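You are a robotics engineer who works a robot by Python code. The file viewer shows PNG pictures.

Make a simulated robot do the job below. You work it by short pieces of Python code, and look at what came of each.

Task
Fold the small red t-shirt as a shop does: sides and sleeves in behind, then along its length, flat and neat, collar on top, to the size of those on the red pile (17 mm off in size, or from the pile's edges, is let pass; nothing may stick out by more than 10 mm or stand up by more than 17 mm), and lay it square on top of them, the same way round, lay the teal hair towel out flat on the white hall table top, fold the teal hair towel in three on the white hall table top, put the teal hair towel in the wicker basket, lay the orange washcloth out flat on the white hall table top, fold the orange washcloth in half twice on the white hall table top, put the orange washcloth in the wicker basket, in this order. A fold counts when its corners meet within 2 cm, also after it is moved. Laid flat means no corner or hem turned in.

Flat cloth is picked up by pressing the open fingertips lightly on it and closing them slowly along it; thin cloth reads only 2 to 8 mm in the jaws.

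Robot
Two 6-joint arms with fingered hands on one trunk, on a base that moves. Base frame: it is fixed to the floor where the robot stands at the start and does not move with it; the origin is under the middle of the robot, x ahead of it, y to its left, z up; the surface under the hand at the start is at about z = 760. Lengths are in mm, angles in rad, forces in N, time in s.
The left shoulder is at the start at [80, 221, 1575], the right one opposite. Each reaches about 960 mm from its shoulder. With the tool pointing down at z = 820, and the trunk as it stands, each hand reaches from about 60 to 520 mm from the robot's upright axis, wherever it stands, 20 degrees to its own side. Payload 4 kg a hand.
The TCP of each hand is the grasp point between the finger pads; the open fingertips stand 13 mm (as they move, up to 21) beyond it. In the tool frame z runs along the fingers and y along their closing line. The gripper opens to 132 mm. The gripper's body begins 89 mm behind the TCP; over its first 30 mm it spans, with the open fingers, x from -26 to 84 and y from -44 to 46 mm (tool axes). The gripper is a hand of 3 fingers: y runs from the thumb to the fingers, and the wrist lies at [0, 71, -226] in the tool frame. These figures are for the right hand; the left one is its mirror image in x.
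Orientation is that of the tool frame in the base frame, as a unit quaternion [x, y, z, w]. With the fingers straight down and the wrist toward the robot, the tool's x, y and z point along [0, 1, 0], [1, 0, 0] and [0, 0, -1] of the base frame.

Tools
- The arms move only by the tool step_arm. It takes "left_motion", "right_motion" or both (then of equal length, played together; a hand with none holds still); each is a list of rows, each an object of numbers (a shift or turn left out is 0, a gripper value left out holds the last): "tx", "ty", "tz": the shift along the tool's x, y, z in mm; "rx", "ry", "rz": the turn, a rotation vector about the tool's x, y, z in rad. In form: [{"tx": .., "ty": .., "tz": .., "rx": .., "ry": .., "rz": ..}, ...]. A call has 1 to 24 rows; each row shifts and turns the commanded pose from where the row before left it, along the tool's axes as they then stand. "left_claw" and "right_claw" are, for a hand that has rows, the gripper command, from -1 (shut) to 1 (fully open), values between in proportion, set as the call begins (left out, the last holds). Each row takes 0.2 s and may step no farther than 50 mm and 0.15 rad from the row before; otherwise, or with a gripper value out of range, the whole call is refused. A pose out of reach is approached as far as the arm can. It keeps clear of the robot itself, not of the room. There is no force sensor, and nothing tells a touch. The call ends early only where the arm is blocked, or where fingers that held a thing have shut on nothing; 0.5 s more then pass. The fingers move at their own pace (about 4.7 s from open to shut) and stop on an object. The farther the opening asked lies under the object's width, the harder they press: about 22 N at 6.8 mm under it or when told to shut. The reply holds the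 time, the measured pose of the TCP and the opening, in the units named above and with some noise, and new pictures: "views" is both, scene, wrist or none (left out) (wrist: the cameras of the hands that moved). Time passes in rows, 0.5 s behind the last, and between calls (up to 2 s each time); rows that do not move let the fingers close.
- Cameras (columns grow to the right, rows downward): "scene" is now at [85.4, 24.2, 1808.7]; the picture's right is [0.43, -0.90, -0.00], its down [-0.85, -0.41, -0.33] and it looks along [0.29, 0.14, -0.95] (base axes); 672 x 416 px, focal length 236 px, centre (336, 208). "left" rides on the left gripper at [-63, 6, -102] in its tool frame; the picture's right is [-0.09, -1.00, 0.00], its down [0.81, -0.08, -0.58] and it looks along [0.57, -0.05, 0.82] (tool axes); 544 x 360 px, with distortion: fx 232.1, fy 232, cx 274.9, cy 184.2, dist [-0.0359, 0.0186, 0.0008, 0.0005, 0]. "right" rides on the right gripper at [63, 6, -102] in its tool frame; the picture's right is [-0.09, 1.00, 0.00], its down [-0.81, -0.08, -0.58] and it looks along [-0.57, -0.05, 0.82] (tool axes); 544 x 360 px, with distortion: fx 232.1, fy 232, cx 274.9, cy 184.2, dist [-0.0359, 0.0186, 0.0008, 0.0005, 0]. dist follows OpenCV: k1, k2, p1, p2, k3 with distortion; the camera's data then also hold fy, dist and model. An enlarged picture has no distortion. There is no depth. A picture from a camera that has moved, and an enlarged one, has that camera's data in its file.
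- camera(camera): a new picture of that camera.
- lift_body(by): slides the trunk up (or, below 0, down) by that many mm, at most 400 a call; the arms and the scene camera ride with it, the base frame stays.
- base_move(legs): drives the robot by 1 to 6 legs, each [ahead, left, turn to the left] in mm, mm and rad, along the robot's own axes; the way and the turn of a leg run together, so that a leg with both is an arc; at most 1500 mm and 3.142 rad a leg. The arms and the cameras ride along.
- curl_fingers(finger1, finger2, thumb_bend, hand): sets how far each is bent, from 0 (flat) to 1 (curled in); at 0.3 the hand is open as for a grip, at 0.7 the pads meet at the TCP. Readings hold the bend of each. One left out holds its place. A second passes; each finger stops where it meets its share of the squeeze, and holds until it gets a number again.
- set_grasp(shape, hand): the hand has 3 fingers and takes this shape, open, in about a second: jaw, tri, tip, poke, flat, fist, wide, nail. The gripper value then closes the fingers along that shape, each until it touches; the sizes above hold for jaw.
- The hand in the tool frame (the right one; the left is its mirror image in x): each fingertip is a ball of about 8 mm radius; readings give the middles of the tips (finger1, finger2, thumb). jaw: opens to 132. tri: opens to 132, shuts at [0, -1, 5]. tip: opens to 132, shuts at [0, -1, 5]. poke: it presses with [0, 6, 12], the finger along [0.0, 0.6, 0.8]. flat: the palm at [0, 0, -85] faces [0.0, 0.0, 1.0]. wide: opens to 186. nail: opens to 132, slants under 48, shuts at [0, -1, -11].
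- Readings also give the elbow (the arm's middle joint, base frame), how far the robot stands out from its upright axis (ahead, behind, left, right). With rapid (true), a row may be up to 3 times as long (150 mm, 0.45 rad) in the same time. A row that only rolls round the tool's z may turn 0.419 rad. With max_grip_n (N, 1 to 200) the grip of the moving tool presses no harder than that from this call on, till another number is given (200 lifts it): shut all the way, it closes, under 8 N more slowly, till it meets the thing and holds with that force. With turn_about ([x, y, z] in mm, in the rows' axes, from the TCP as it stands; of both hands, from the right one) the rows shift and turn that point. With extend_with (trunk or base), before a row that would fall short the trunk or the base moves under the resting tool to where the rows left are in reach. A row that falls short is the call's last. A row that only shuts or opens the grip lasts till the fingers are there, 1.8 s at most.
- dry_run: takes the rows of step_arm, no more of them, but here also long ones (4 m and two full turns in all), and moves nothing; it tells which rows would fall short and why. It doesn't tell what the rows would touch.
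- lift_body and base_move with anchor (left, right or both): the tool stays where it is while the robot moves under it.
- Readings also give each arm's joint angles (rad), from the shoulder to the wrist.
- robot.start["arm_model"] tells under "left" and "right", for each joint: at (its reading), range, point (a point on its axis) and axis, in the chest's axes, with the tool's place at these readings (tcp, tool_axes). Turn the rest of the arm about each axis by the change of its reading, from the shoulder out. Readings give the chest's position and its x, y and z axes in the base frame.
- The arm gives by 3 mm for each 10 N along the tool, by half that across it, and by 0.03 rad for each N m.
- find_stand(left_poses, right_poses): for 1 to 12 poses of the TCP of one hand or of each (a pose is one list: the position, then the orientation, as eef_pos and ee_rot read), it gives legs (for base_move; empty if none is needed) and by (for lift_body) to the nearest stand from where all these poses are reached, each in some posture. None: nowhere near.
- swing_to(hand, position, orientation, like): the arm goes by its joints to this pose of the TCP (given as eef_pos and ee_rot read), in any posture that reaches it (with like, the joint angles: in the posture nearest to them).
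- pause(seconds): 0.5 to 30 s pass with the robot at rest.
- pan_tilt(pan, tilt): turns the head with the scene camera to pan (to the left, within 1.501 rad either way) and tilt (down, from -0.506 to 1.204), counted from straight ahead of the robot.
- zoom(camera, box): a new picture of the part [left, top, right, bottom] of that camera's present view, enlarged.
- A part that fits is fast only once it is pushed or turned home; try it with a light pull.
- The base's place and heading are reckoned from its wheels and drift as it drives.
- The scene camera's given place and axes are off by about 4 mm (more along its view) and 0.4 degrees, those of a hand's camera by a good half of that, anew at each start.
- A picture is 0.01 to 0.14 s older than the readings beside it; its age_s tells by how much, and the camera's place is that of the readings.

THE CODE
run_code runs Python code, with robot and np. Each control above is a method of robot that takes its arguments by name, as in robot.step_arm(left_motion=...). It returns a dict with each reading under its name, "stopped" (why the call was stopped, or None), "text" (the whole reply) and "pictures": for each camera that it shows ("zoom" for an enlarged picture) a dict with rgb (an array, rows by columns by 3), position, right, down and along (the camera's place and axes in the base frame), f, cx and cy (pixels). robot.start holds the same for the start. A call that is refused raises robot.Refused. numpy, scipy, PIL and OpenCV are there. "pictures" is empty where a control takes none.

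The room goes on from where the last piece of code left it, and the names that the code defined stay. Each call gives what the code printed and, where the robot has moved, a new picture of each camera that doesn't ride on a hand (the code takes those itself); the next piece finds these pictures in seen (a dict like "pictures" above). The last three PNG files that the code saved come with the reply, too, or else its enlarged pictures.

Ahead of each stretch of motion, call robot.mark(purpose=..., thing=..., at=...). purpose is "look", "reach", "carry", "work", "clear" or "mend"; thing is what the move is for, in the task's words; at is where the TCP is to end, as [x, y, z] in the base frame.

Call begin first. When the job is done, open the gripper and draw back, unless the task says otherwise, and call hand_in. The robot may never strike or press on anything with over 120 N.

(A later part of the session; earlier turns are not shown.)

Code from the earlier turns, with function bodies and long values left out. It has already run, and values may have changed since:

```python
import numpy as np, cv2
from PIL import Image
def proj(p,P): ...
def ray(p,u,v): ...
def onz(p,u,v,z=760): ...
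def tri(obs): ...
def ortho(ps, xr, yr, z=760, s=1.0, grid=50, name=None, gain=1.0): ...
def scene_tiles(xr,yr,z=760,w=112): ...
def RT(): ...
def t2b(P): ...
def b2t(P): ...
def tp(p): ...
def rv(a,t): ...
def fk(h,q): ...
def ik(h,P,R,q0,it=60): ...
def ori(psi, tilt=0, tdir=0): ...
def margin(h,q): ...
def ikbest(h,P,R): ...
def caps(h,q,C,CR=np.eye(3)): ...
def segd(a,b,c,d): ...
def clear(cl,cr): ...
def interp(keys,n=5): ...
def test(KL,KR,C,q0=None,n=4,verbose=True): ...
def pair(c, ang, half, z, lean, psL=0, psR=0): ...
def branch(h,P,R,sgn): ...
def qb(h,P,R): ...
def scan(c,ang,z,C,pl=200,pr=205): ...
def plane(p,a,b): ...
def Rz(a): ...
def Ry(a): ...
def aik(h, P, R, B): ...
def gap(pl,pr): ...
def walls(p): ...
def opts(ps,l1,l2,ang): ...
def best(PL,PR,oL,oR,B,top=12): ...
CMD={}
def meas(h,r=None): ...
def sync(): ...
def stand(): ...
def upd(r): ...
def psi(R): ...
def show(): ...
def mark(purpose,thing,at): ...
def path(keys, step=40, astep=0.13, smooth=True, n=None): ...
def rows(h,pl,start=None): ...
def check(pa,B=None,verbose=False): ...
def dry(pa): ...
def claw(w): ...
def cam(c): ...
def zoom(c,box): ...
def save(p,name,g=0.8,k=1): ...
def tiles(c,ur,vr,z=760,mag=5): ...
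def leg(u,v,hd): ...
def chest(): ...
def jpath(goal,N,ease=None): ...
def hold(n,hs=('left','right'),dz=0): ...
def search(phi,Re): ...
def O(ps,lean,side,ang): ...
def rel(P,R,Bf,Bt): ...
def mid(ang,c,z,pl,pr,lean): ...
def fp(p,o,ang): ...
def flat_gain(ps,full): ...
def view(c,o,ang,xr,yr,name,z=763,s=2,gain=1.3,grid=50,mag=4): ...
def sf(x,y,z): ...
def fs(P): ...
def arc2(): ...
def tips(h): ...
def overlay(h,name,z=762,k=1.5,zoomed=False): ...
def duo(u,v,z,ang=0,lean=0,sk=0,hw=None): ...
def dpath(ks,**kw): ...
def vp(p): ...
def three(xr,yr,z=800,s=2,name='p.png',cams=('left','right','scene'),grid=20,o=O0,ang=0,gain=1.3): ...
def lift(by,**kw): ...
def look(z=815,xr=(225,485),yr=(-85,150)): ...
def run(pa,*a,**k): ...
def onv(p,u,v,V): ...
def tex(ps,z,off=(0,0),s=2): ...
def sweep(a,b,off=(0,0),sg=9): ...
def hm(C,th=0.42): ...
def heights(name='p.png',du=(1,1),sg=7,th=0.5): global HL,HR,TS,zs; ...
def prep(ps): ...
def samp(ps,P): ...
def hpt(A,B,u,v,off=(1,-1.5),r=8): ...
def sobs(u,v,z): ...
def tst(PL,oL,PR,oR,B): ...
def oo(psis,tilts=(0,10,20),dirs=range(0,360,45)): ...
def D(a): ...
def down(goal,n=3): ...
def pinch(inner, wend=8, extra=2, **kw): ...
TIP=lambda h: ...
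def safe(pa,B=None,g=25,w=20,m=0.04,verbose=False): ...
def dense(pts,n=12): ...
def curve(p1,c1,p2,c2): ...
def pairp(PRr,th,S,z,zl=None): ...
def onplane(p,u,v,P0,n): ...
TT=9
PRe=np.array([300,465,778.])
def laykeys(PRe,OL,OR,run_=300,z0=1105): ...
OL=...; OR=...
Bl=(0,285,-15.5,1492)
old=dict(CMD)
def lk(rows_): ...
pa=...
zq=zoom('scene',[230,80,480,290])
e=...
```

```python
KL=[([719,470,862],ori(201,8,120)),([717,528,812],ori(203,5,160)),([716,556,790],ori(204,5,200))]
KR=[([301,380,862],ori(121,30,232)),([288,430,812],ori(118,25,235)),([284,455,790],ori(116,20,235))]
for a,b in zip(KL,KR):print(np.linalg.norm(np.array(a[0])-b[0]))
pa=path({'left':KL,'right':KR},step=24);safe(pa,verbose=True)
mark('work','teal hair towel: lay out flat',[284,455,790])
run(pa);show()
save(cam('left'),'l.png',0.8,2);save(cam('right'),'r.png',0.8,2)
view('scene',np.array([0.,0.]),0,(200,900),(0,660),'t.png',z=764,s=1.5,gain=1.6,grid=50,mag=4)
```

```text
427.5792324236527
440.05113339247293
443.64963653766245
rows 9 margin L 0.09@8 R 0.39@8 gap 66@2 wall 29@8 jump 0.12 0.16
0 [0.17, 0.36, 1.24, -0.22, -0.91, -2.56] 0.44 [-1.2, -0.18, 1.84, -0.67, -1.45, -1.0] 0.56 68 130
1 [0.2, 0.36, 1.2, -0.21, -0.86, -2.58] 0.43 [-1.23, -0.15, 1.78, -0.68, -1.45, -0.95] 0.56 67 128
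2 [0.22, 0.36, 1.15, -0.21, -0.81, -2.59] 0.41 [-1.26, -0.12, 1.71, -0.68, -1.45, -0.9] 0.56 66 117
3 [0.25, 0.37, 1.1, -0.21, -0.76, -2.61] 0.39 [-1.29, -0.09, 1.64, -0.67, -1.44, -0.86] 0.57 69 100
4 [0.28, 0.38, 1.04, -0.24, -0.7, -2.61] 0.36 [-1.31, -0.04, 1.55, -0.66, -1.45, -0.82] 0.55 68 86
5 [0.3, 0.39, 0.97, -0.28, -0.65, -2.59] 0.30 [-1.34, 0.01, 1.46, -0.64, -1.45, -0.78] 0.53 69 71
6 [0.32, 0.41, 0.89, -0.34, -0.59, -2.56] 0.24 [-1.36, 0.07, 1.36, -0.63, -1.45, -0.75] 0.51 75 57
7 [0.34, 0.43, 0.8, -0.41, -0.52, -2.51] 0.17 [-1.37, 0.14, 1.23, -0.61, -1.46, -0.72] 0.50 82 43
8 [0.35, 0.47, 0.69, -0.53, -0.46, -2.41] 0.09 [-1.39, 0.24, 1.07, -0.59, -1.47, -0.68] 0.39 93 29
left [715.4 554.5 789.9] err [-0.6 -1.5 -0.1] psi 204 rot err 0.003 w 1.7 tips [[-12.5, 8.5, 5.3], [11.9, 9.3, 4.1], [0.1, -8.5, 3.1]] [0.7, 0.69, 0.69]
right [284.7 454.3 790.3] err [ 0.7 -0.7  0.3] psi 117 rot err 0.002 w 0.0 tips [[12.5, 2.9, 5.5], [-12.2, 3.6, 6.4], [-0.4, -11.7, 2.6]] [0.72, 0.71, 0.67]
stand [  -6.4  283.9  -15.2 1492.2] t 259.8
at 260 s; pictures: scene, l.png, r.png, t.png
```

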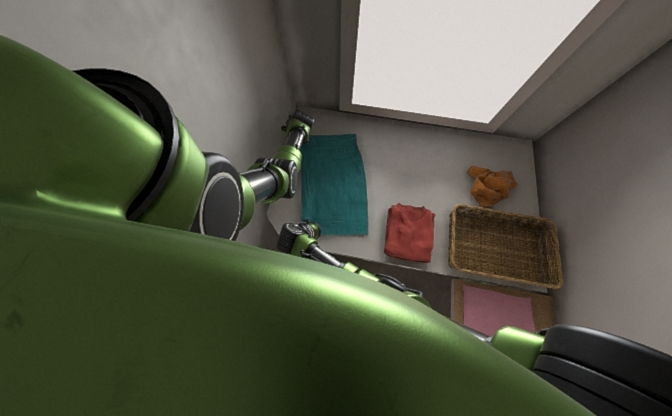

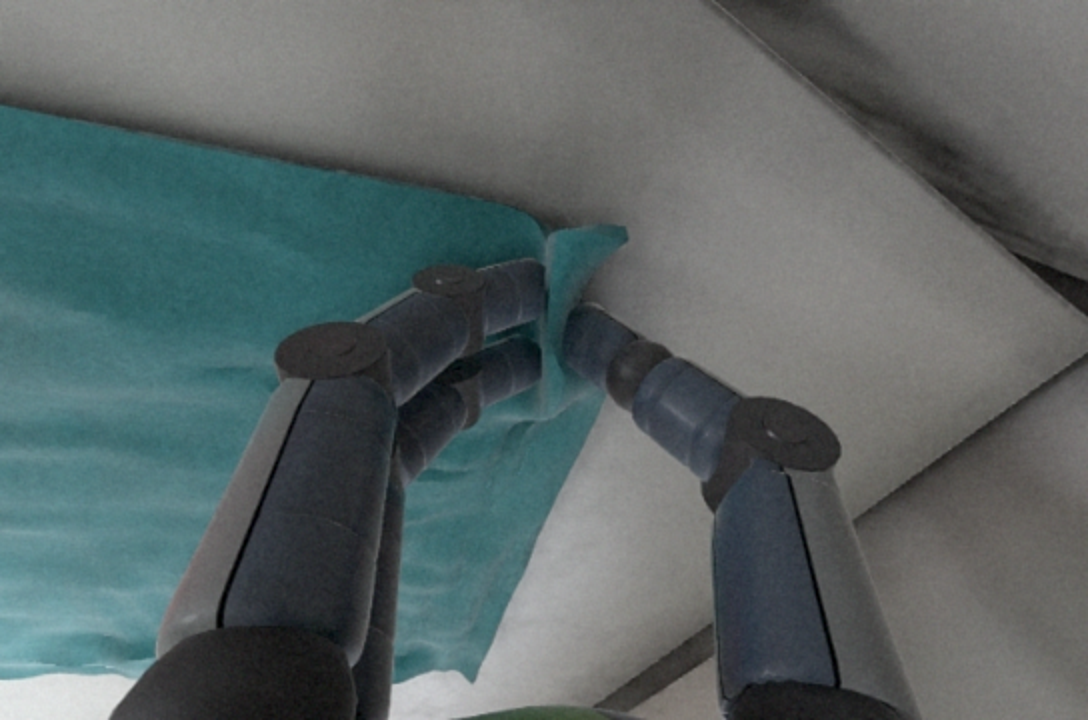

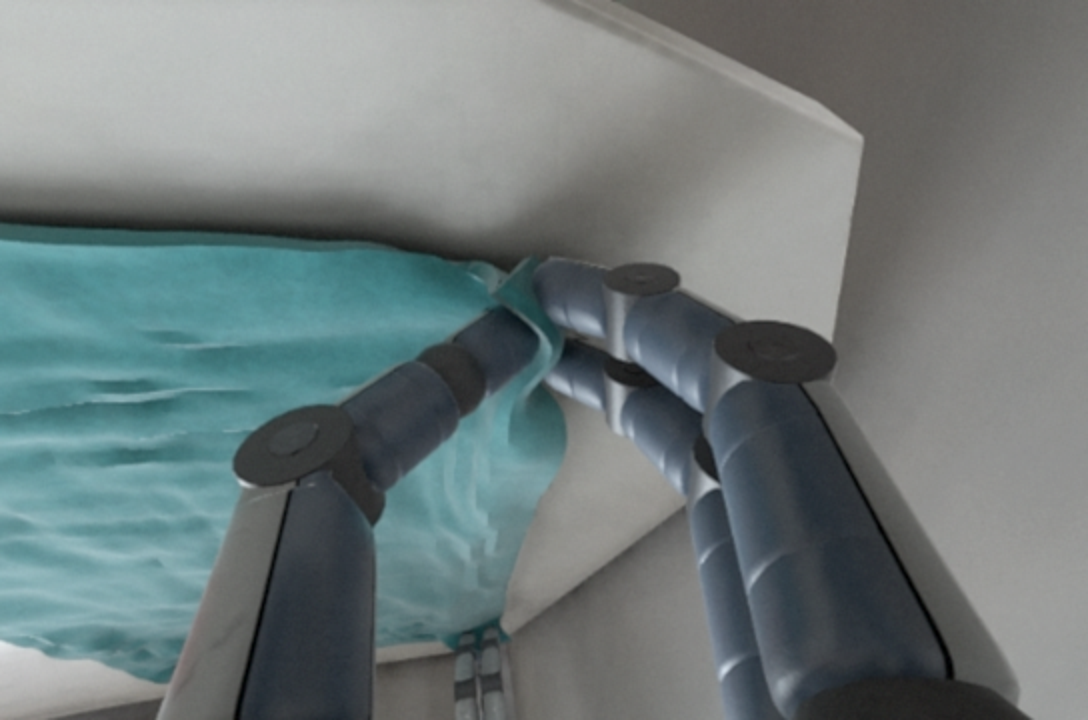

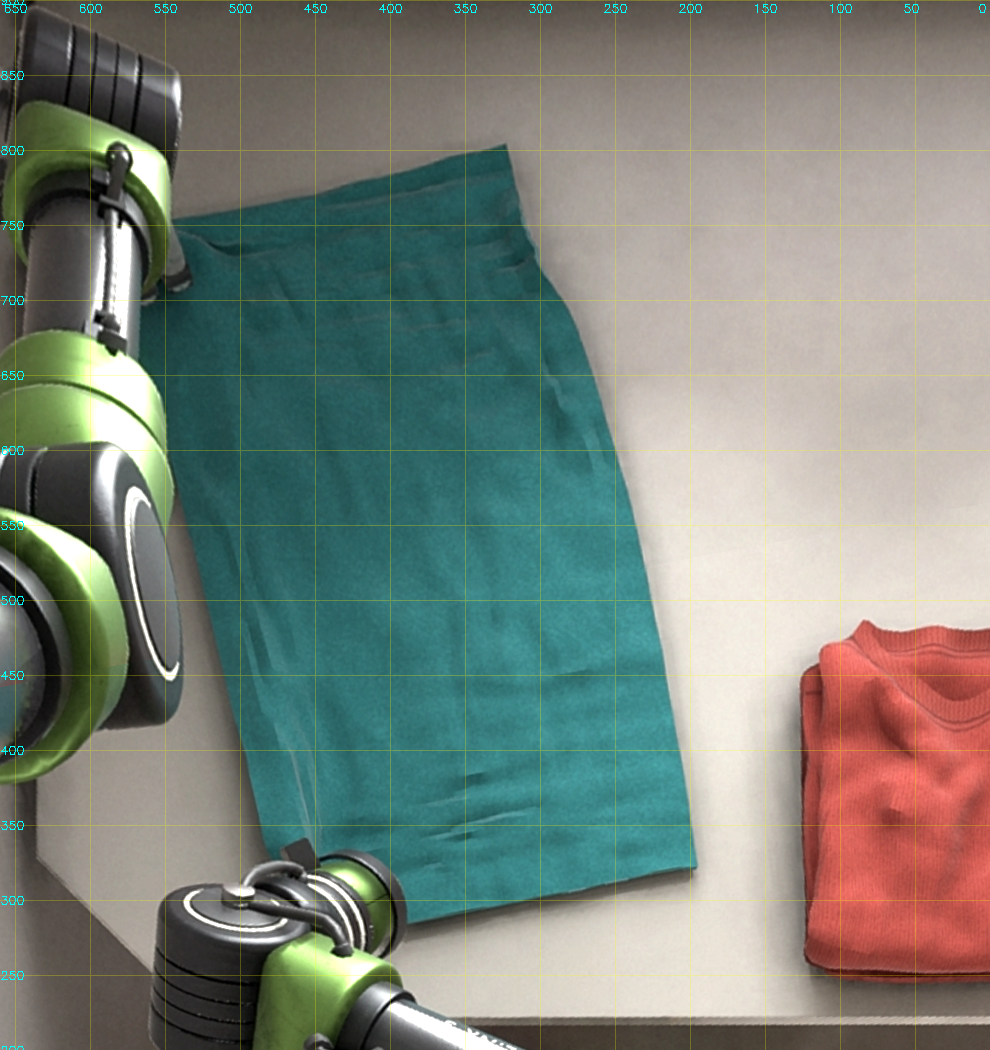

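```python
view('scene',np.array([0.,0.]),0,(560,830),(210,470),'t.png',z=764,s=4,gain=2.3,grid=50,mag=6)
save(zoom('left',[170,280,290,360]),'l.png',0.7,2)
save(zoom('right',[0,280,120,360]),'r.png',0.7,2)
```

```text
at 260 s; pictures: t.png, l.png, r.png
```

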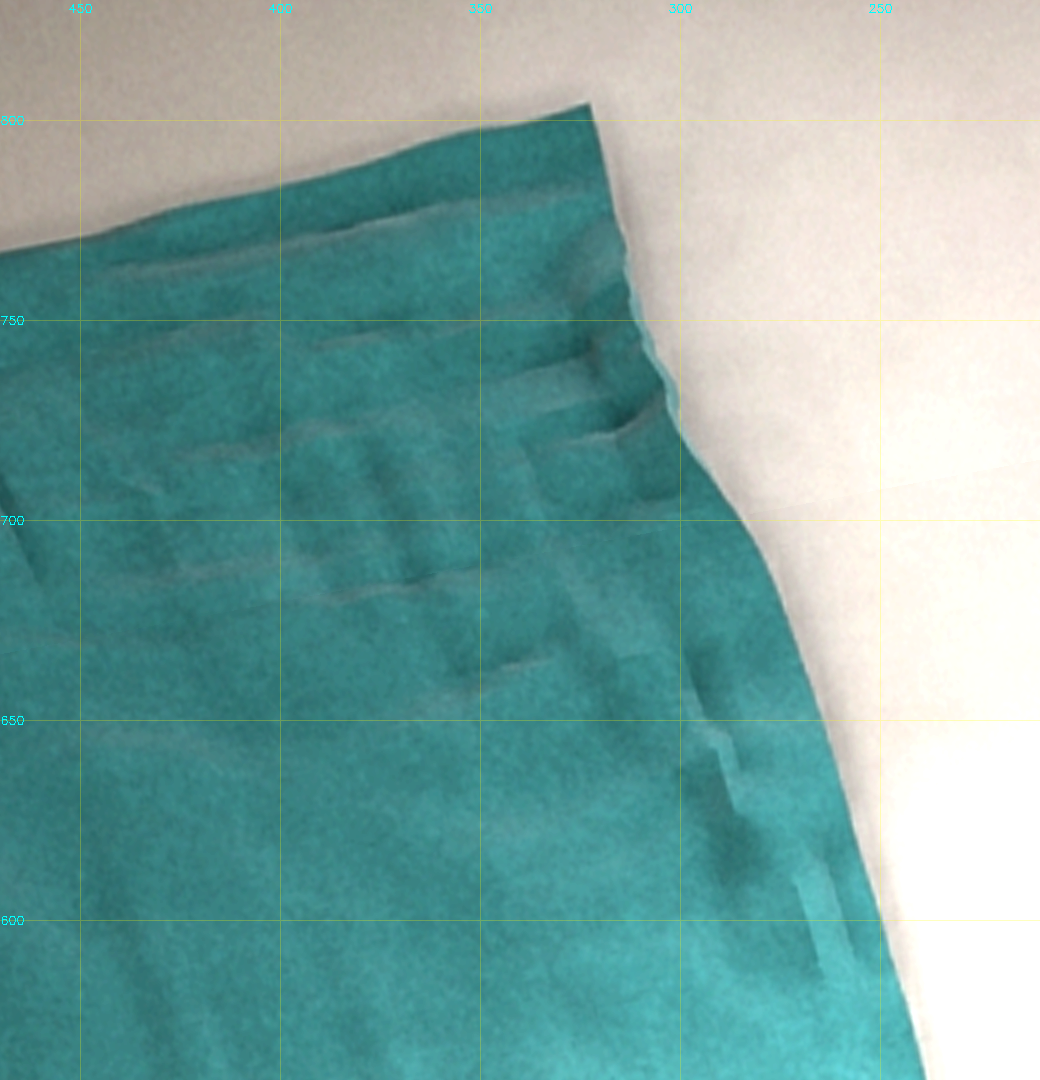

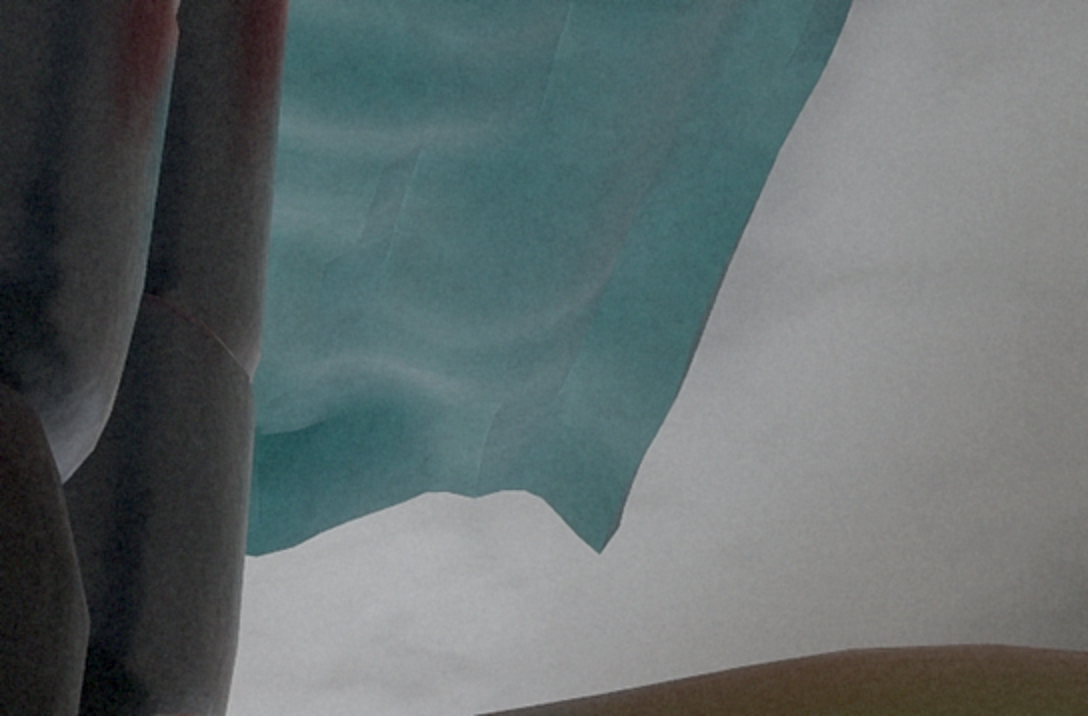

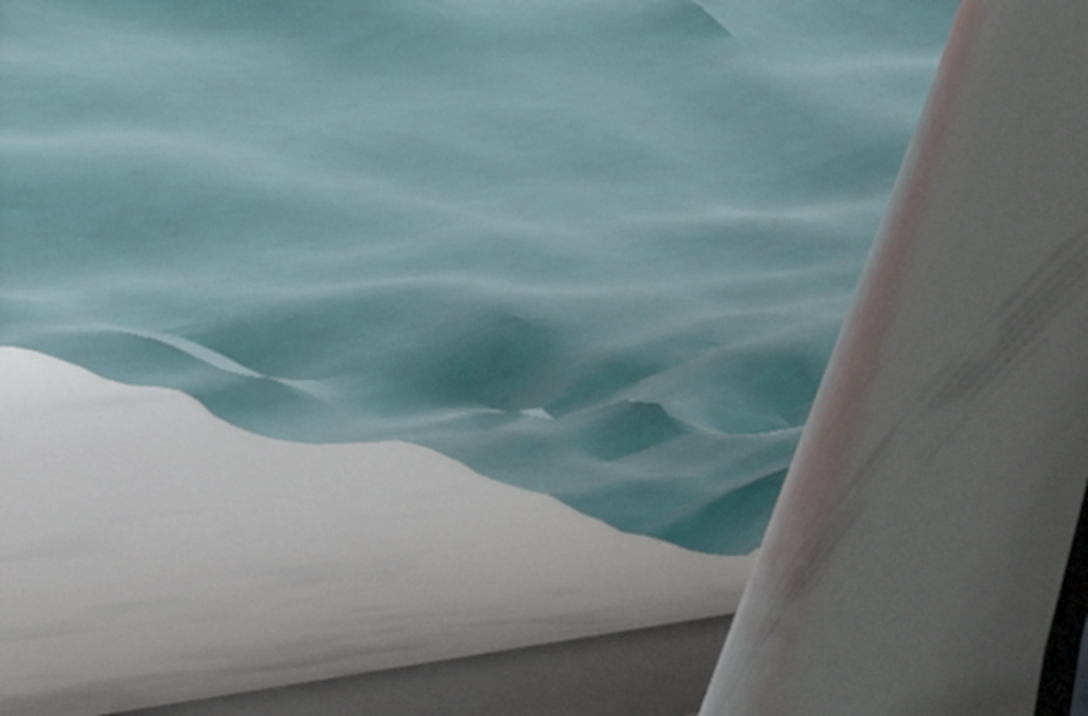

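```python
mark('clear','teal hair towel',[290,430,860])
pL,rL=CMD['left'];pR,rR=CMD['right']
run({'left':[(pL+[0,0,-5],rL)],'right':[(pR+[0,0,-5],rR)]})
pa={'left':[(pL+[0,0,-5+1.0*i],rL) for i in range(1,7)],'right':[(pR+[0,0,-5+1.0*i]+D(116)*1.2*i,rR) for i in range(1,7)]}
run(pa,L=42,R=42)
save(cam('left'),'l.png',0.8,2);save(cam('right'),'r.png',0.8,2);show()
```

```text
left [716.1 555.3 790.8] err [ 0.1 -0.7 -0.2] psi 204 rot err 0.001 w 42.6 tips [[-12.1, 29.7, 4.9], [12.2, 28.4, 4.6], [-0.2, -30.6, 4.2]] [0.57, 0.57, 0.57]
right [281.9 460.5 790. ] err [ 1. -1. -1.] psi 117 rot err 0.002 w 43.1 tips [[11.8, 28.8, 4.9], [-12.7, 28.9, 5.1], [-0.3, -30.4, 4.2]] [0.57, 0.58, 0.57]
stand [  -6.4  284.   -15.2 1492.2] t 263.0
at 263 s; pictures: scene, l.png, r.png
```

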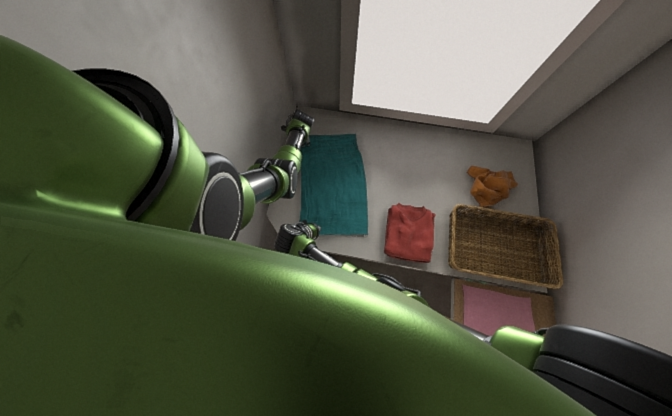

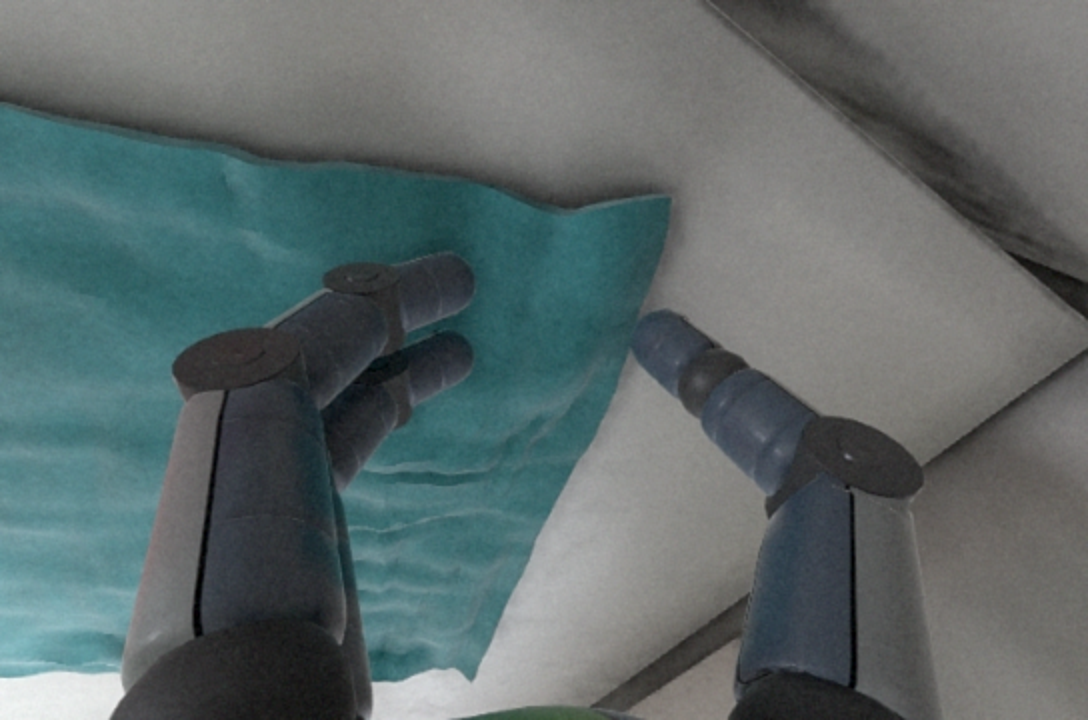

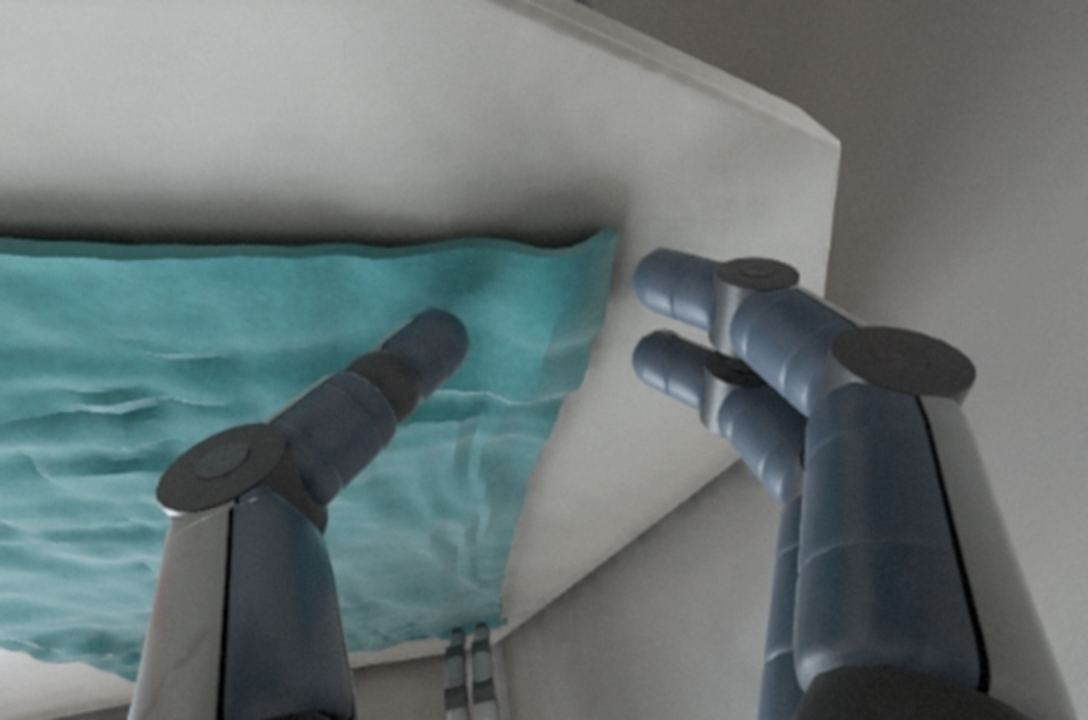

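```python
Bn=(0,235,13,1492)
mark('reach','teal hair towel: near corners',[340,225,880])
# hands go to where the turn of the base will carry them over the near corners
hl=(np.array([345,475,890.]),ori(205,10,100));hr=(np.array([385,215,890.]),ori(181,8,-80))
B0=stand()
for h,g in(('left',hl),('right',hr)):print(h,rel(*g,Bn,B0)[0])
gl=rel(*hl,Bn,B0);gr=rel(*hr,Bn,B0)
pa=path({'left':[(CMD['left'][0]+[-4,-3,35],CMD['left'][1]),([600,470,880],ori(195,10,120)),gl],'right':[(CMD['right'][0]+[2,-6,35],CMD['right'][1]),([300,260,890],ori(130,18,250)),gr]},step=42)
check(pa,verbose=True)
print(tst(hl[0],hl[1],hr[0],hr[1],Bn))
for B in(Bn,(0,215,10,1492),(0,235,5,1492),(0,200,13,1520)):print(B,tst([290,455,774],ori(200),[340,222,774],ori(184),B))
```

```text
left [411.1 332.6 890. ]
right [323.5  84.5 890. ]
rows 12 margin L 0.14@7 R 0.40@2 gap -1@2 wall 32@0 jump 0.15 0.18
0 [0.35, 0.38, 0.96, -0.4, -0.62, -2.57] 0.29 [-1.39, 0.2, 1.24, -0.58, -1.58, -0.76] 0.43 32 32
1 [0.35, 0.31, 1.11, -0.28, -0.69, -2.68] 0.32 [-1.35, 0.13, 1.39, -0.59, -1.61, -0.87] 0.40 4 36
2 [0.35, 0.24, 1.26, -0.2, -0.75, -2.75] 0.25 [-1.3, 0.03, 1.56, -0.6, -1.61, -1.0] 0.40 -1 46
3 [0.33, 0.16, 1.39, -0.14, -0.8, -2.79] 0.21 [-1.22, -0.07, 1.71, -0.6, -1.59, -1.14] 0.42 26 60
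4 [0.32, 0.08, 1.51, -0.09, -0.84, -2.81] 0.19 [-1.12, -0.17, 1.83, -0.58, -1.53, -1.28] 0.47 70 75
5 [0.29, 0.01, 1.61, -0.05, -0.86, -2.83] 0.18 [-1.01, -0.24, 1.9, -0.56, -1.46, -1.41] 0.55 115 91
6 [0.26, -0.06, 1.69, -0.03, -0.89, -2.85] 0.15 [-0.92, -0.28, 1.94, -0.55, -1.38, -1.55] 0.62 151 109
7 [0.21, -0.12, 1.77, -0.02, -0.92, -2.86] 0.14 [-0.83, -0.32, 1.97, -0.53, -1.31, -1.7] 0.60 182 116
8 [0.15, -0.18, 1.84, -0.03, -0.94, -2.85] 0.15 [-0.73, -0.35, 1.99, -0.5, -1.23, -1.86] 0.57 201 113
9 [0.07, -0.25, 1.9, -0.04, -0.95, -2.82] 0.18 [-0.62, -0.37, 2.01, -0.46, -1.15, -2.02] 0.56 214 106
10 [-0.03, -0.31, 1.96, -0.07, -0.96, -2.77] 0.24 [-0.52, -0.38, 2.01, -0.41, -1.08, -2.19] 0.55 217 94
11 [-0.16, -0.37, 2.01, -0.12, -0.97, -2.68] 0.32 [-0.42, -0.39, 2.02, -0.34, -1.02, -2.37] 0.55 205 76
L [-0.16, -0.37, 2.01, -0.12, -0.97, -2.68] 0.32 R [-0.42, -0.39, 2.02, -0.34, -1.02, -2.37] 0.55 gap 205 wall 90
(0, 235, 13, 1492) L [-0.41, -0.43, 1.7, -0.52, -0.72, -2.31] 0.70 R [-0.68, -0.35, 1.65, -0.65, -0.9, -1.99] 0.80 gap 119 wall 103
(0, 215, 10, 1492) L [-0.25, -0.46, 1.72, -0.45, -0.66, -2.43] 0.57 R [-0.76, -0.28, 1.6, -0.66, -0.93, -1.98] 0.87 gap 119 wall 125
(0, 235, 5, 1492) L [-0.27, -0.51, 1.74, -0.54, -0.69, -2.28] 0.65 R [-0.77, -0.28, 1.59, -0.63, -0.88, -2.06] 0.88 gap 119 wall 104
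(0, 200, 13, 1520) L [-0.23, -0.4, 1.59, -0.43, -0.57, -2.49] 0.51 R [-0.76, -0.25, 1.48, -0.71, -0.9, -1.86] 0.89 gap 119 wall 125
at 263 s; pictures: none, as the robot has not moved
```

```python
hl=(np.array([345,455,870.]),ori(208,8,60));hr=(np.array([350,215,870.]),ori(181,8,-80))
pa=path({'left':[(CMD['left'][0]+[-1,-1,14],CMD['left'][1]),([700,548,835],ori(204,4,140)),([560,510,865],ori(205,8,80)),hl],
         'right':[(CMD['right'][0]+[0,-12,26],ori(118,24,238)),([290,385,845],ori(125,24,240)),([320,270,865],ori(155,14,255)),hr]},step=40)
safe(pa,verbose=True)
for t in(0.25,.5,.75,1):
    B=np.array(stand())*(1-t)+np.array(Bn)*t;print(tst(*hl,*hr,B))
```

```text
rows 13 margin L 0.19@0 R 0.41@12 gap 64@1 wall 29@1 jump 0.15 0.19
0 [0.36, 0.42, 0.83, -0.43, -0.55, -2.52] 0.19 [-1.38, 0.12, 1.31, -0.6, -1.49, -0.76] 0.49 70 29
1 [0.37, 0.38, 0.96, -0.31, -0.64, -2.63] 0.29 [-1.33, 0.02, 1.48, -0.62, -1.48, -0.89] 0.53 64 29
2 [0.37, 0.34, 1.07, -0.24, -0.71, -2.68] 0.32 [-1.27, -0.06, 1.59, -0.63, -1.43, -1.03] 0.57 69 30
3 [0.37, 0.26, 1.21, -0.2, -0.8, -2.71] 0.30 [-1.2, -0.12, 1.67, -0.63, -1.37, -1.21] 0.64 72 35
4 [0.37, 0.17, 1.36, -0.17, -0.88, -2.72] 0.28 [-1.12, -0.17, 1.73, -0.62, -1.3, -1.4] 0.71 84 42
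5 [0.37, 0.07, 1.51, -0.15, -0.94, -2.73] 0.28 [-1.04, -0.2, 1.77, -0.59, -1.22, -1.59] 0.79 104 50
6 [0.36, -0.02, 1.62, -0.13, -0.99, -2.72] 0.28 [-0.98, -0.22, 1.8, -0.56, -1.15, -1.77] 0.77 127 57
7 [0.34, -0.1, 1.72, -0.15, -1.01, -2.7] 0.31 [-0.93, -0.23, 1.81, -0.51, -1.1, -1.91] 0.75 154 67
8 [0.32, -0.19, 1.81, -0.17, -1.03, -2.66] 0.34 [-0.87, -0.23, 1.83, -0.46, -1.05, -2.05] 0.74 170 76
9 [0.29, -0.28, 1.89, -0.2, -1.03, -2.62] 0.39 [-0.82, -0.24, 1.83, -0.39, -1.01, -2.2] 0.73 180 86
10 [0.25, -0.38, 1.97, -0.24, -1.03, -2.56] 0.44 [-0.77, -0.24, 1.84, -0.33, -0.98, -2.34] 0.67 184 96
11 [0.19, -0.47, 2.03, -0.28, -1.03, -2.48] 0.52 [-0.74, -0.23, 1.83, -0.27, -0.96, -2.47] 0.53 180 106
12 [0.11, -0.57, 2.09, -0.33, -1.03, -2.37] 0.48 [-0.72, -0.22, 1.82, -0.21, -0.95, -2.59] 0.41 167 91
L [-0.01, -0.51, 2.05, -0.33, -1.05, -2.39] 0.51 R [-0.67, -0.28, 1.88, -0.26, -0.96, -2.5] 0.50 gap 167 wall 92
L [-0.11, -0.44, 2.01, -0.31, -1.07, -2.42] 0.55 R [-0.62, -0.34, 1.92, -0.32, -0.97, -2.41] 0.59 gap 167 wall 98
L [-0.21, -0.37, 1.97, -0.29, -1.08, -2.45] 0.55 R [-0.57, -0.4, 1.96, -0.37, -0.97, -2.32] 0.60 gap 167 wall 108
L [-0.29, -0.3, 1.92, -0.27, -1.09, -2.5] 0.50 R [-0.52, -0.45, 2.0, -0.42, -0.98, -2.23] 0.56 gap 167 wall 116
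at 263 s; pictures: none, as the robot has not moved
```

```python
mark('reach','teal hair towel: near corners',hr[0])
run(pa)
upd(robot.base_move(legs=[leg(*Bn[:3])],anchor='both'));show();sync()
view('scene',np.array([0.,0.]),0,(200,900),(0,660),'t.png',z=764,s=1.5,gain=1.6,grid=50,mag=4)
save(cam('left'),'l.png',0.8,2);save(cam('right'),'r.png',0.8,2)
```

```text
left [343.5 455.9 870. ] err [-1.5  0.9  0. ] psi 208 rot err 0.012 w 42.6 tips [[-12.1, 29.7, 4.9], [12.2, 28.4, 4.6], [-0.2, -30.6, 4.2]] [0.57, 0.57, 0.57]
right [350.3 215.8 869.4] err [ 0.3  0.8 -0.6] psi 182 rot err 0.010 w 43.1 tips [[11.8, 28.8, 4.9], [-12.7, 28.9, 5.1], [-0.3, -30.4, 4.2]] [0.57, 0.58, 0.57]
stand [   5.3  235.1   13.2 1492.2] t 271.7
at 272 s; pictures: scene, t.png, l.png, r.png
```

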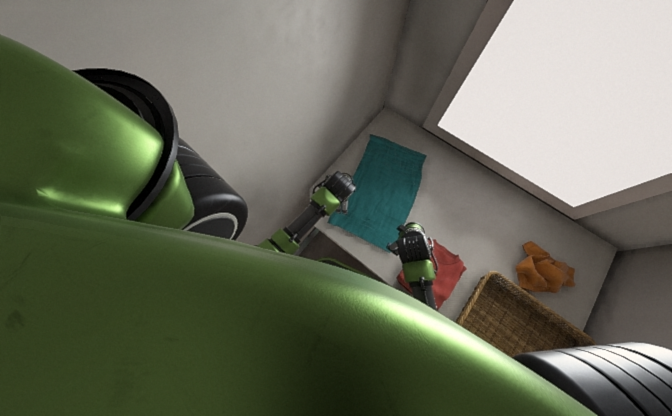

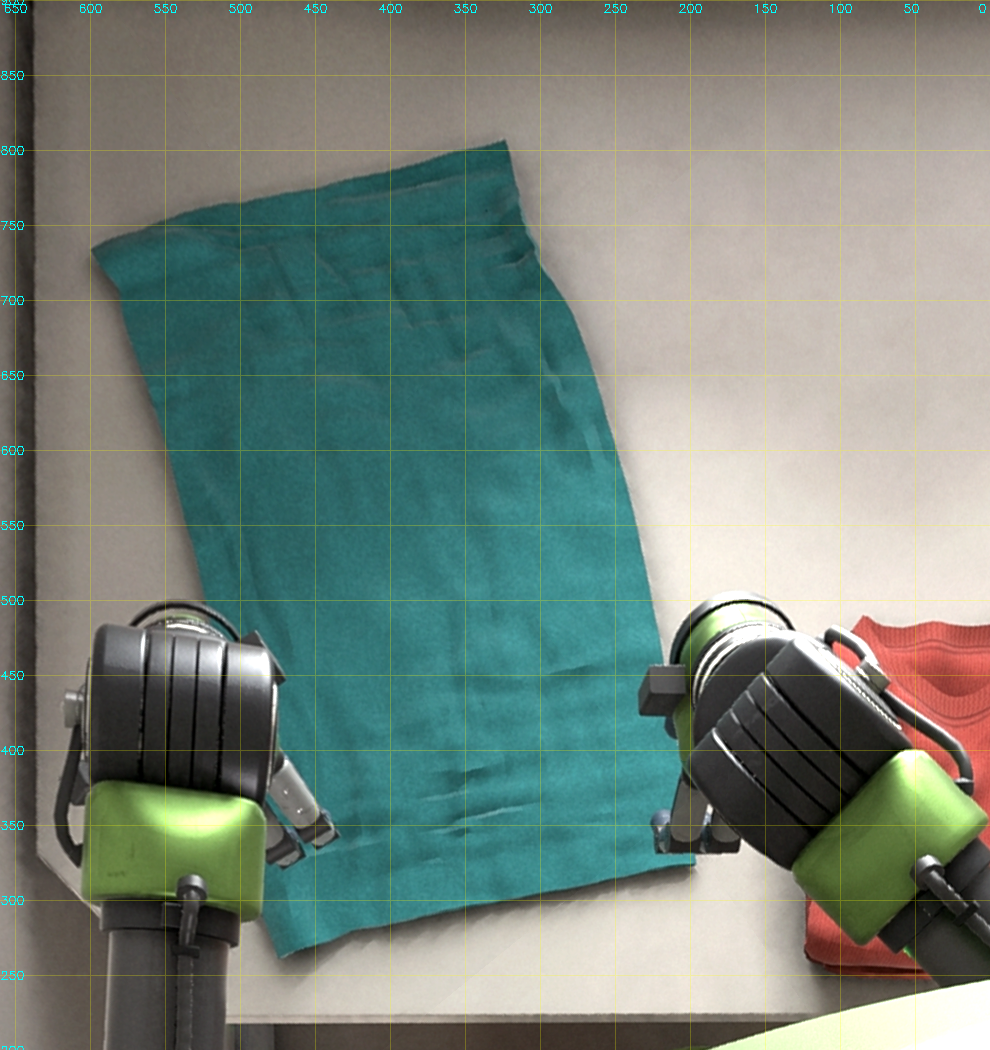

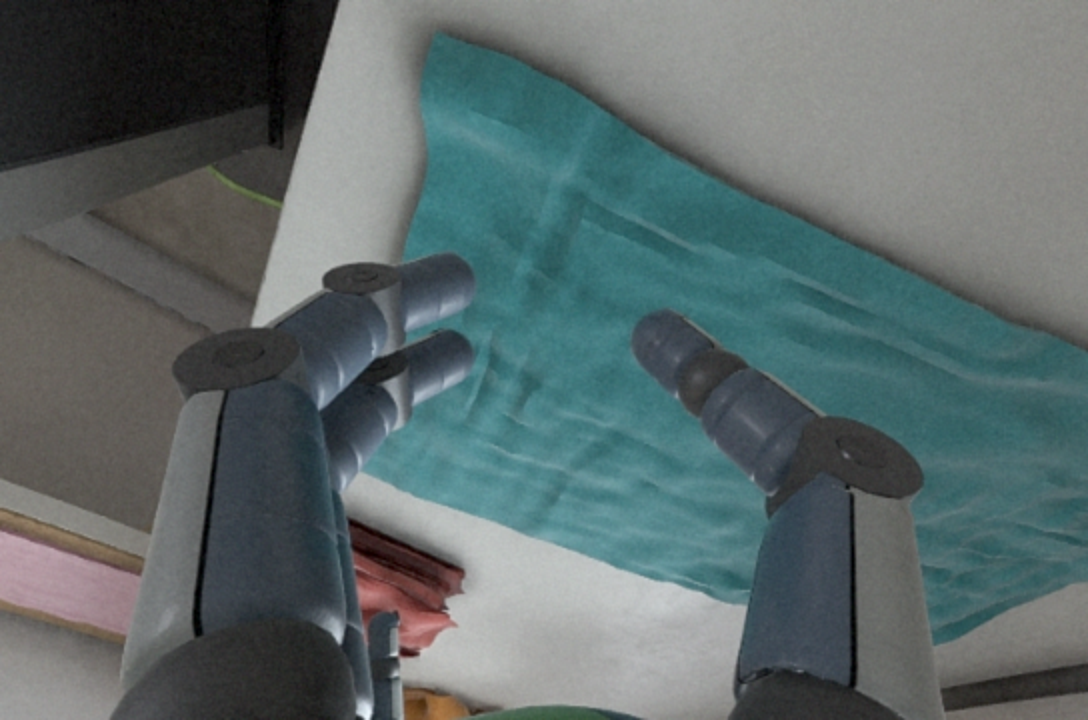

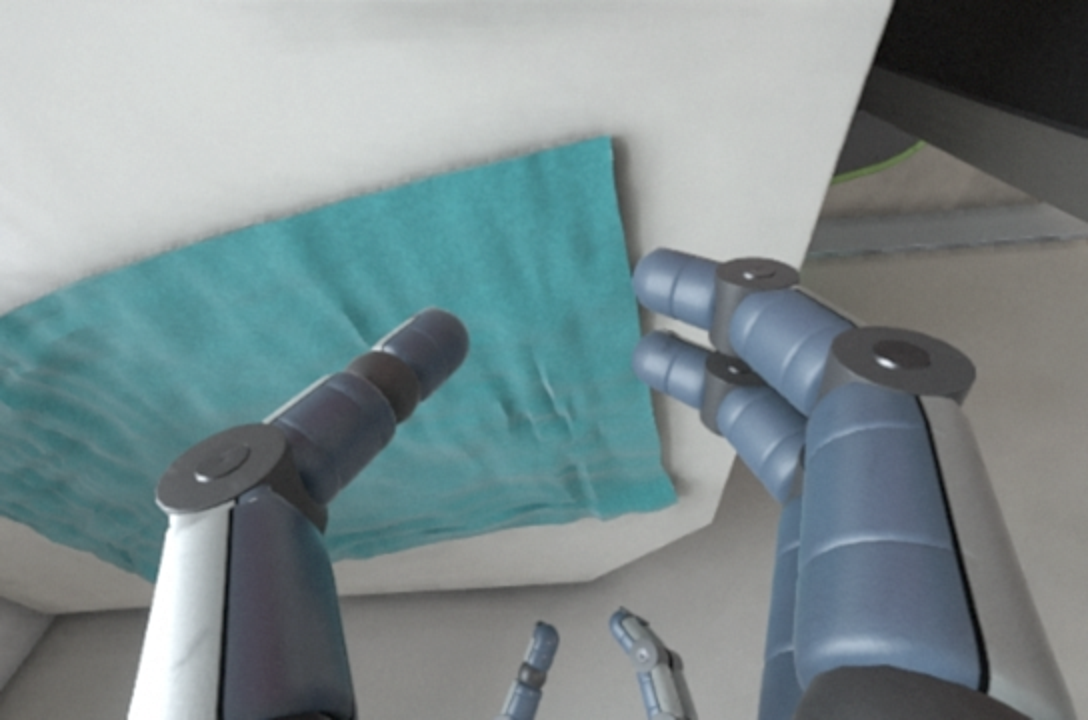

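```python
SO=np.array([292.5,334.5]);SA=12.3
def T(x,y,z): return np.r_[SO+Rz(np.radians(SA))[:2,:2]@[x,y],z]
def Ti(P): return np.r_[Rz(-np.radians(SA))[:2,:2]@(np.array(P)[:2]-SO),P[2]]
def two(xl,xr,z,lean,yl=119,yr=-119,sk=8,side=0):
    return (T(xl,yl,z),O(180+SA+sk,lean,side,SA)),(T(xr,yr,z),O(180+SA-sk,lean,-side,SA))
def tpath(ks,**kw):
    K=[two(*k[:4],**(k[4] if len(k)>4 else {})) for k in ks];return path({'left':[k[0] for k in K],'right':[k[1] for k in K]},**kw)
three((-50,540),(-190,190),z=764,s=1.4,name='p.png',o=SO,ang=SA,grid=50)
pa=tpath([(14,14,774,0),(30,30,800,0),(90,90,870,8),(160,160,910,18),(230,230,860,30),(298,298,790,40)],step=30)
for cz in(1400,1340,1300,1260):print(cz,end=' ');check(pa,(*stand()[:3],cz))
pb=tpath([(480,480,774,0),(465,465,800,0),(405,405,870,-10),(335,335,910,-22),(265,265,865,-35),(195,195,797,-45)],step=30)
for cz in(1300,1260,1220):print(cz,end=' ');check({h:pl[-14:] for h,pl in pb.items()},(*stand()[:3],cz));print(tst(*sum(two(480,480,774,0,yl=140,yr=-100),()),(*stand()[:3],cz)))
```

```text
1400 rows 22 margin L -0.12@21 R -0.15@21 gap 118@5 wall 50@21 jump 0.46 0.39
1340 rows 22 margin L 0.08@21 R 0.05@21 gap 118@5 wall 50@21 jump 0.29 0.32
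1300 rows 22 margin L 0.06@14 R 0.05@13 gap 118@5 wall 50@21 jump 0.23 0.24
1260 rows 22 margin L -0.05@13 R -0.06@13 gap 118@5 wall 50@21 jump 0.20 0.20
1300 rows 14 margin L 0.16@0 R 0.29@0 gap 118@5 wall 45@0 jump 0.27 0.17
L [-0.1, 0.82, 0.63, -0.21, -0.78, -2.82] 0.06 R [-0.24, 0.91, 0.45, -0.38, -0.74, -2.55] -0.01 gap 120 wall 6
1260 rows 14 margin L 0.14@0 R 0.26@0 gap 118@5 wall 45@0 jump 0.24 0.17
L [-0.1, 0.79, 0.81, -0.18, -0.92, -2.86] 0.15 R [-0.24, 0.85, 0.7, -0.32, -0.91, -2.63] 0.10 gap 120 wall 6
1220 rows 14 margin L 0.12@2 R 0.23@1 gap 118@5 wall 45@0 jump 0.20 0.16
L [-0.1, 0.79, 0.93, -0.17, -1.04, -2.88] 0.12 R [-0.24, 0.84, 0.84, -0.29, -1.03, -2.68] 0.19 gap 120 wall 6
at 272 s; pictures: p.png
```

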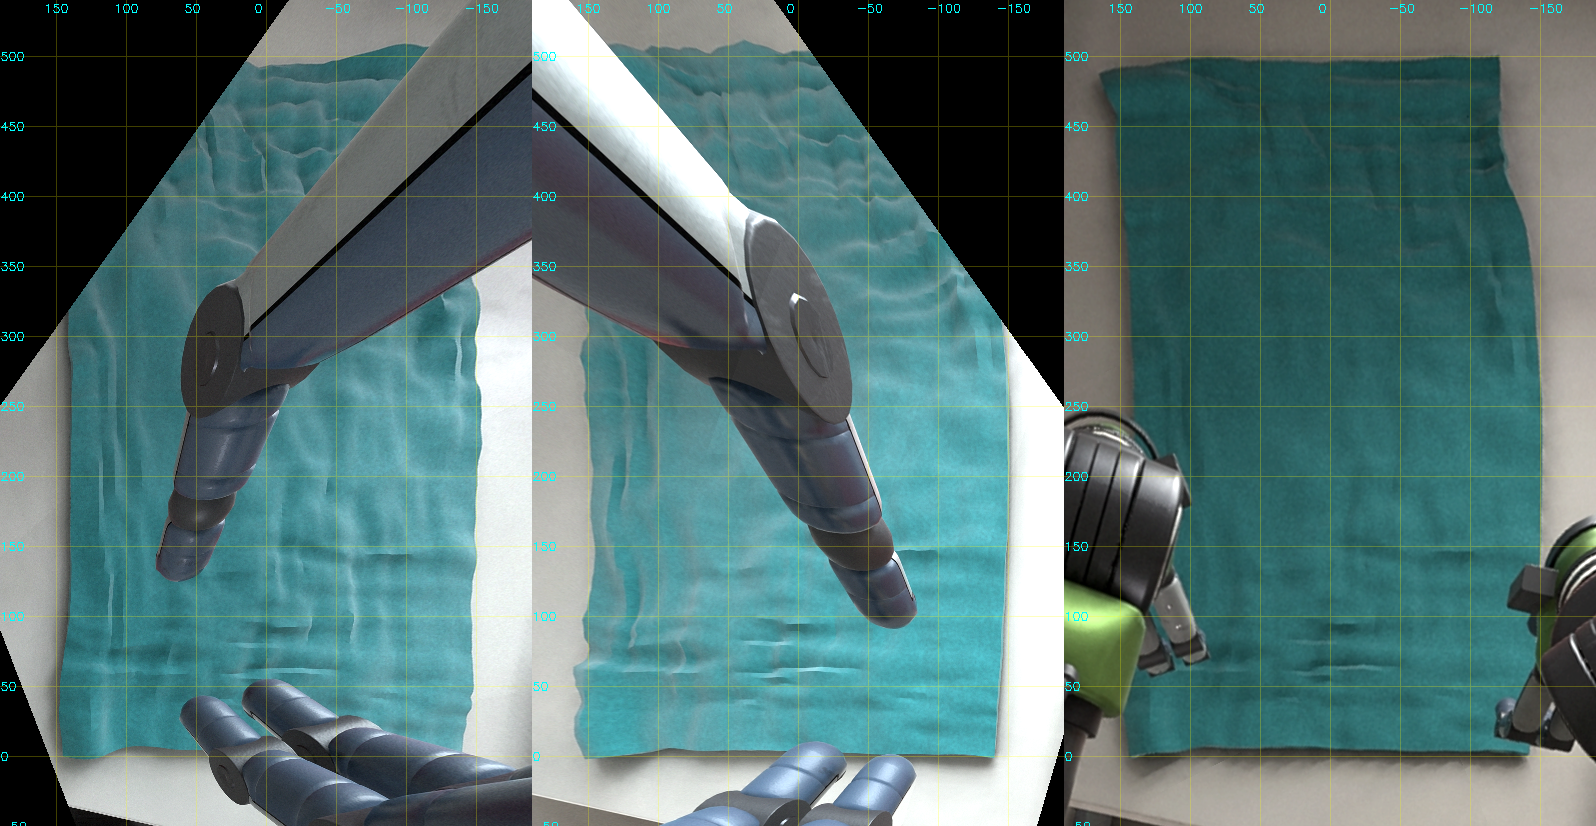

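```python
lift(-165,anchor='both')
KW=dict(yl=119,yr=-117)
pa=tpath([(22,20,835,0,KW),(15.5,15.5,796,0,KW)],step=32);safe(pa)
mark('reach','teal hair towel: near corners',T(15,-117,774))
run(pa,L=36,R=36);show()
for h in('left','right'):print(h,np.round([Ti(p) for p in tips(h)],1).tolist())
three((-40,80),(-170,170),z=765,s=2.3,name='p.png',cams=('left','right'),o=SO,ang=SA,grid=20)
```

```text
rows 4 margin L 0.15@1 R 0.14@0 gap 116@3 wall 93@3 jump 0.12 0.08
left [281.9 454.1 795.8] err [-0.4  0.  -0.2] psi 200 rot err 0.003 w 34.7 tips [[-12.1, 25.8, 5.6], [12.1, 25.3, 4.7], [-0.3, -26.9, 3.7]] [0.59, 0.59, 0.6]
right [332.6 223.8 796.5] err [-0.   0.3  0.5] psi 184 rot err 0.005 w 36.4 tips [[11.3, 25.3, 4.6], [-11.7, 26.2, 5.0], [0.4, -27.6, 4.5]] [0.59, 0.59, 0.59]
stand [   5.3  235.1   13.2 1327.4] t 276.6
left [[-12.2, 127.5, 790.2], [-8.3, 103.6, 791.1], [41.7, 123.2, 792.1]]
right [[-11.0, -124.4, 791.8], [-8.8, -101.5, 791.4], [42.9, -120.8, 792.1]]
at 277 s; pictures: scene, p.png
```

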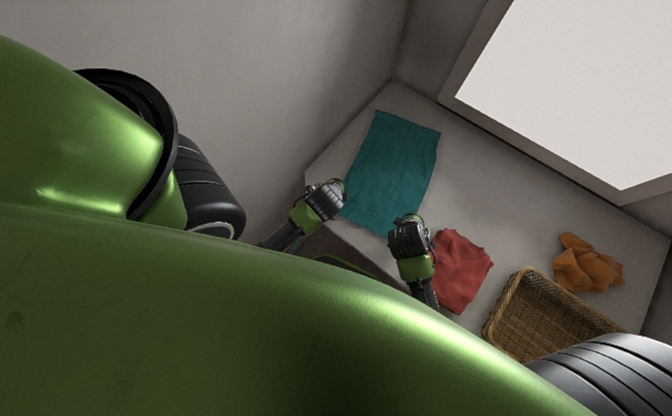

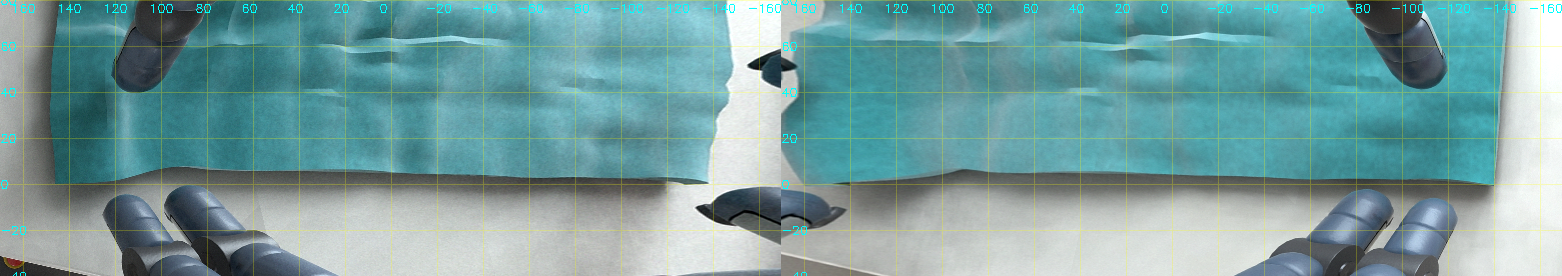

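```python
KW=dict(yl=122,yr=-117)
gL,gR=two(13.5,13.5,773.8,0,**KW)
down({'left':gL,'right':gR},2)
pinch({'left':-1,'right':-1},wend=4);show()
a=zoom('left',[190,100,370,220]);b=zoom('right',[175,100,355,220])
Image.fromarray(np.concatenate([a['rgb'],b['rgb']],1)).save('p.png')
print(Ti(CMD['left'][0]),Ti(CMD['right'][0]))
```

```text
left [294.  461.4 775.9] err [-0.5 -0.6  2.1] psi 200 rot err 0.005 w 0.0 tips [[-12.2, 6.3, 6.0], [11.8, 5.2, 6.3], [-1.1, -11.4, 3.1]] [0.71, 0.71, 0.68]
right [347.4 226.8 776.2] err [0.2 2.5 2.4] psi 184 rot err 0.011 w 0.0 tips [[12.5, 4.0, 6.2], [-12.6, 4.9, 6.1], [-0.2, -10.2, 3.9]] [0.71, 0.71, 0.69]
stand [   5.2  235.1   13.2 1327.4] t 279.9
[ 29.1 124.2 773.8] [  29.9 -119.3  773.8]
at 280 s; pictures: scene, p.png
```

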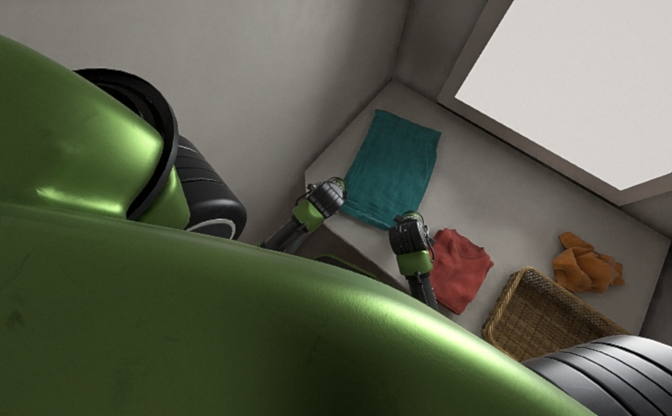

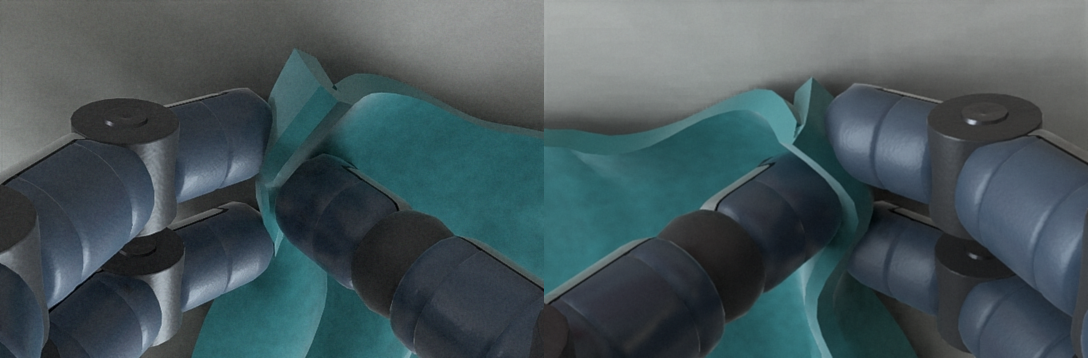

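```python
K1=dict(yl=124,yr=-120);K2=dict(yl=121,yr=-123)
mark('work','teal hair towel: fold the near third over',T(300,-123,790))
pa=tpath([(38,38,796,1,K1),(95,95,850,9,K1),(165,165,890,20,K2),(232,232,855,31,K2),(282,282,812,36,K2)],step=25);safe(pa)
run(pa);show()
three((100,540),(-190,190),z=766,s=1.4,name='p.png',o=SO,ang=SA,grid=50)
save(cam('left'),'l.png',0.8,2);save(cam('right'),'r.png',0.8,2)
```

```text
rows 13 margin L 0.09@10 R 0.15@7 gap 124@5 wall 53@12 jump 0.19 0.19
left [541.7 512.9 812.1] err [-0.6  0.1  0.1] psi 202 rot err 0.004 w 0.0 tips [[-12.2, 6.3, 6.0], [11.9, 3.2, 5.6], [-1.1, -11.4, 3.1]] [0.71, 0.71, 0.68]
right [594.3 276.3 812.3] err [0.1 1.9 0.3] psi 182 rot err 0.003 w 0.0 tips [[12.6, 4.9, 5.5], [-12.6, 4.9, 6.1], [0.1, -8.9, 2.4]] [0.71, 0.71, 0.69]
stand [   5.3  235.1   13.2 1327.4] t 283.3
at 283 s; pictures: scene, p.png, l.png, r.png
```

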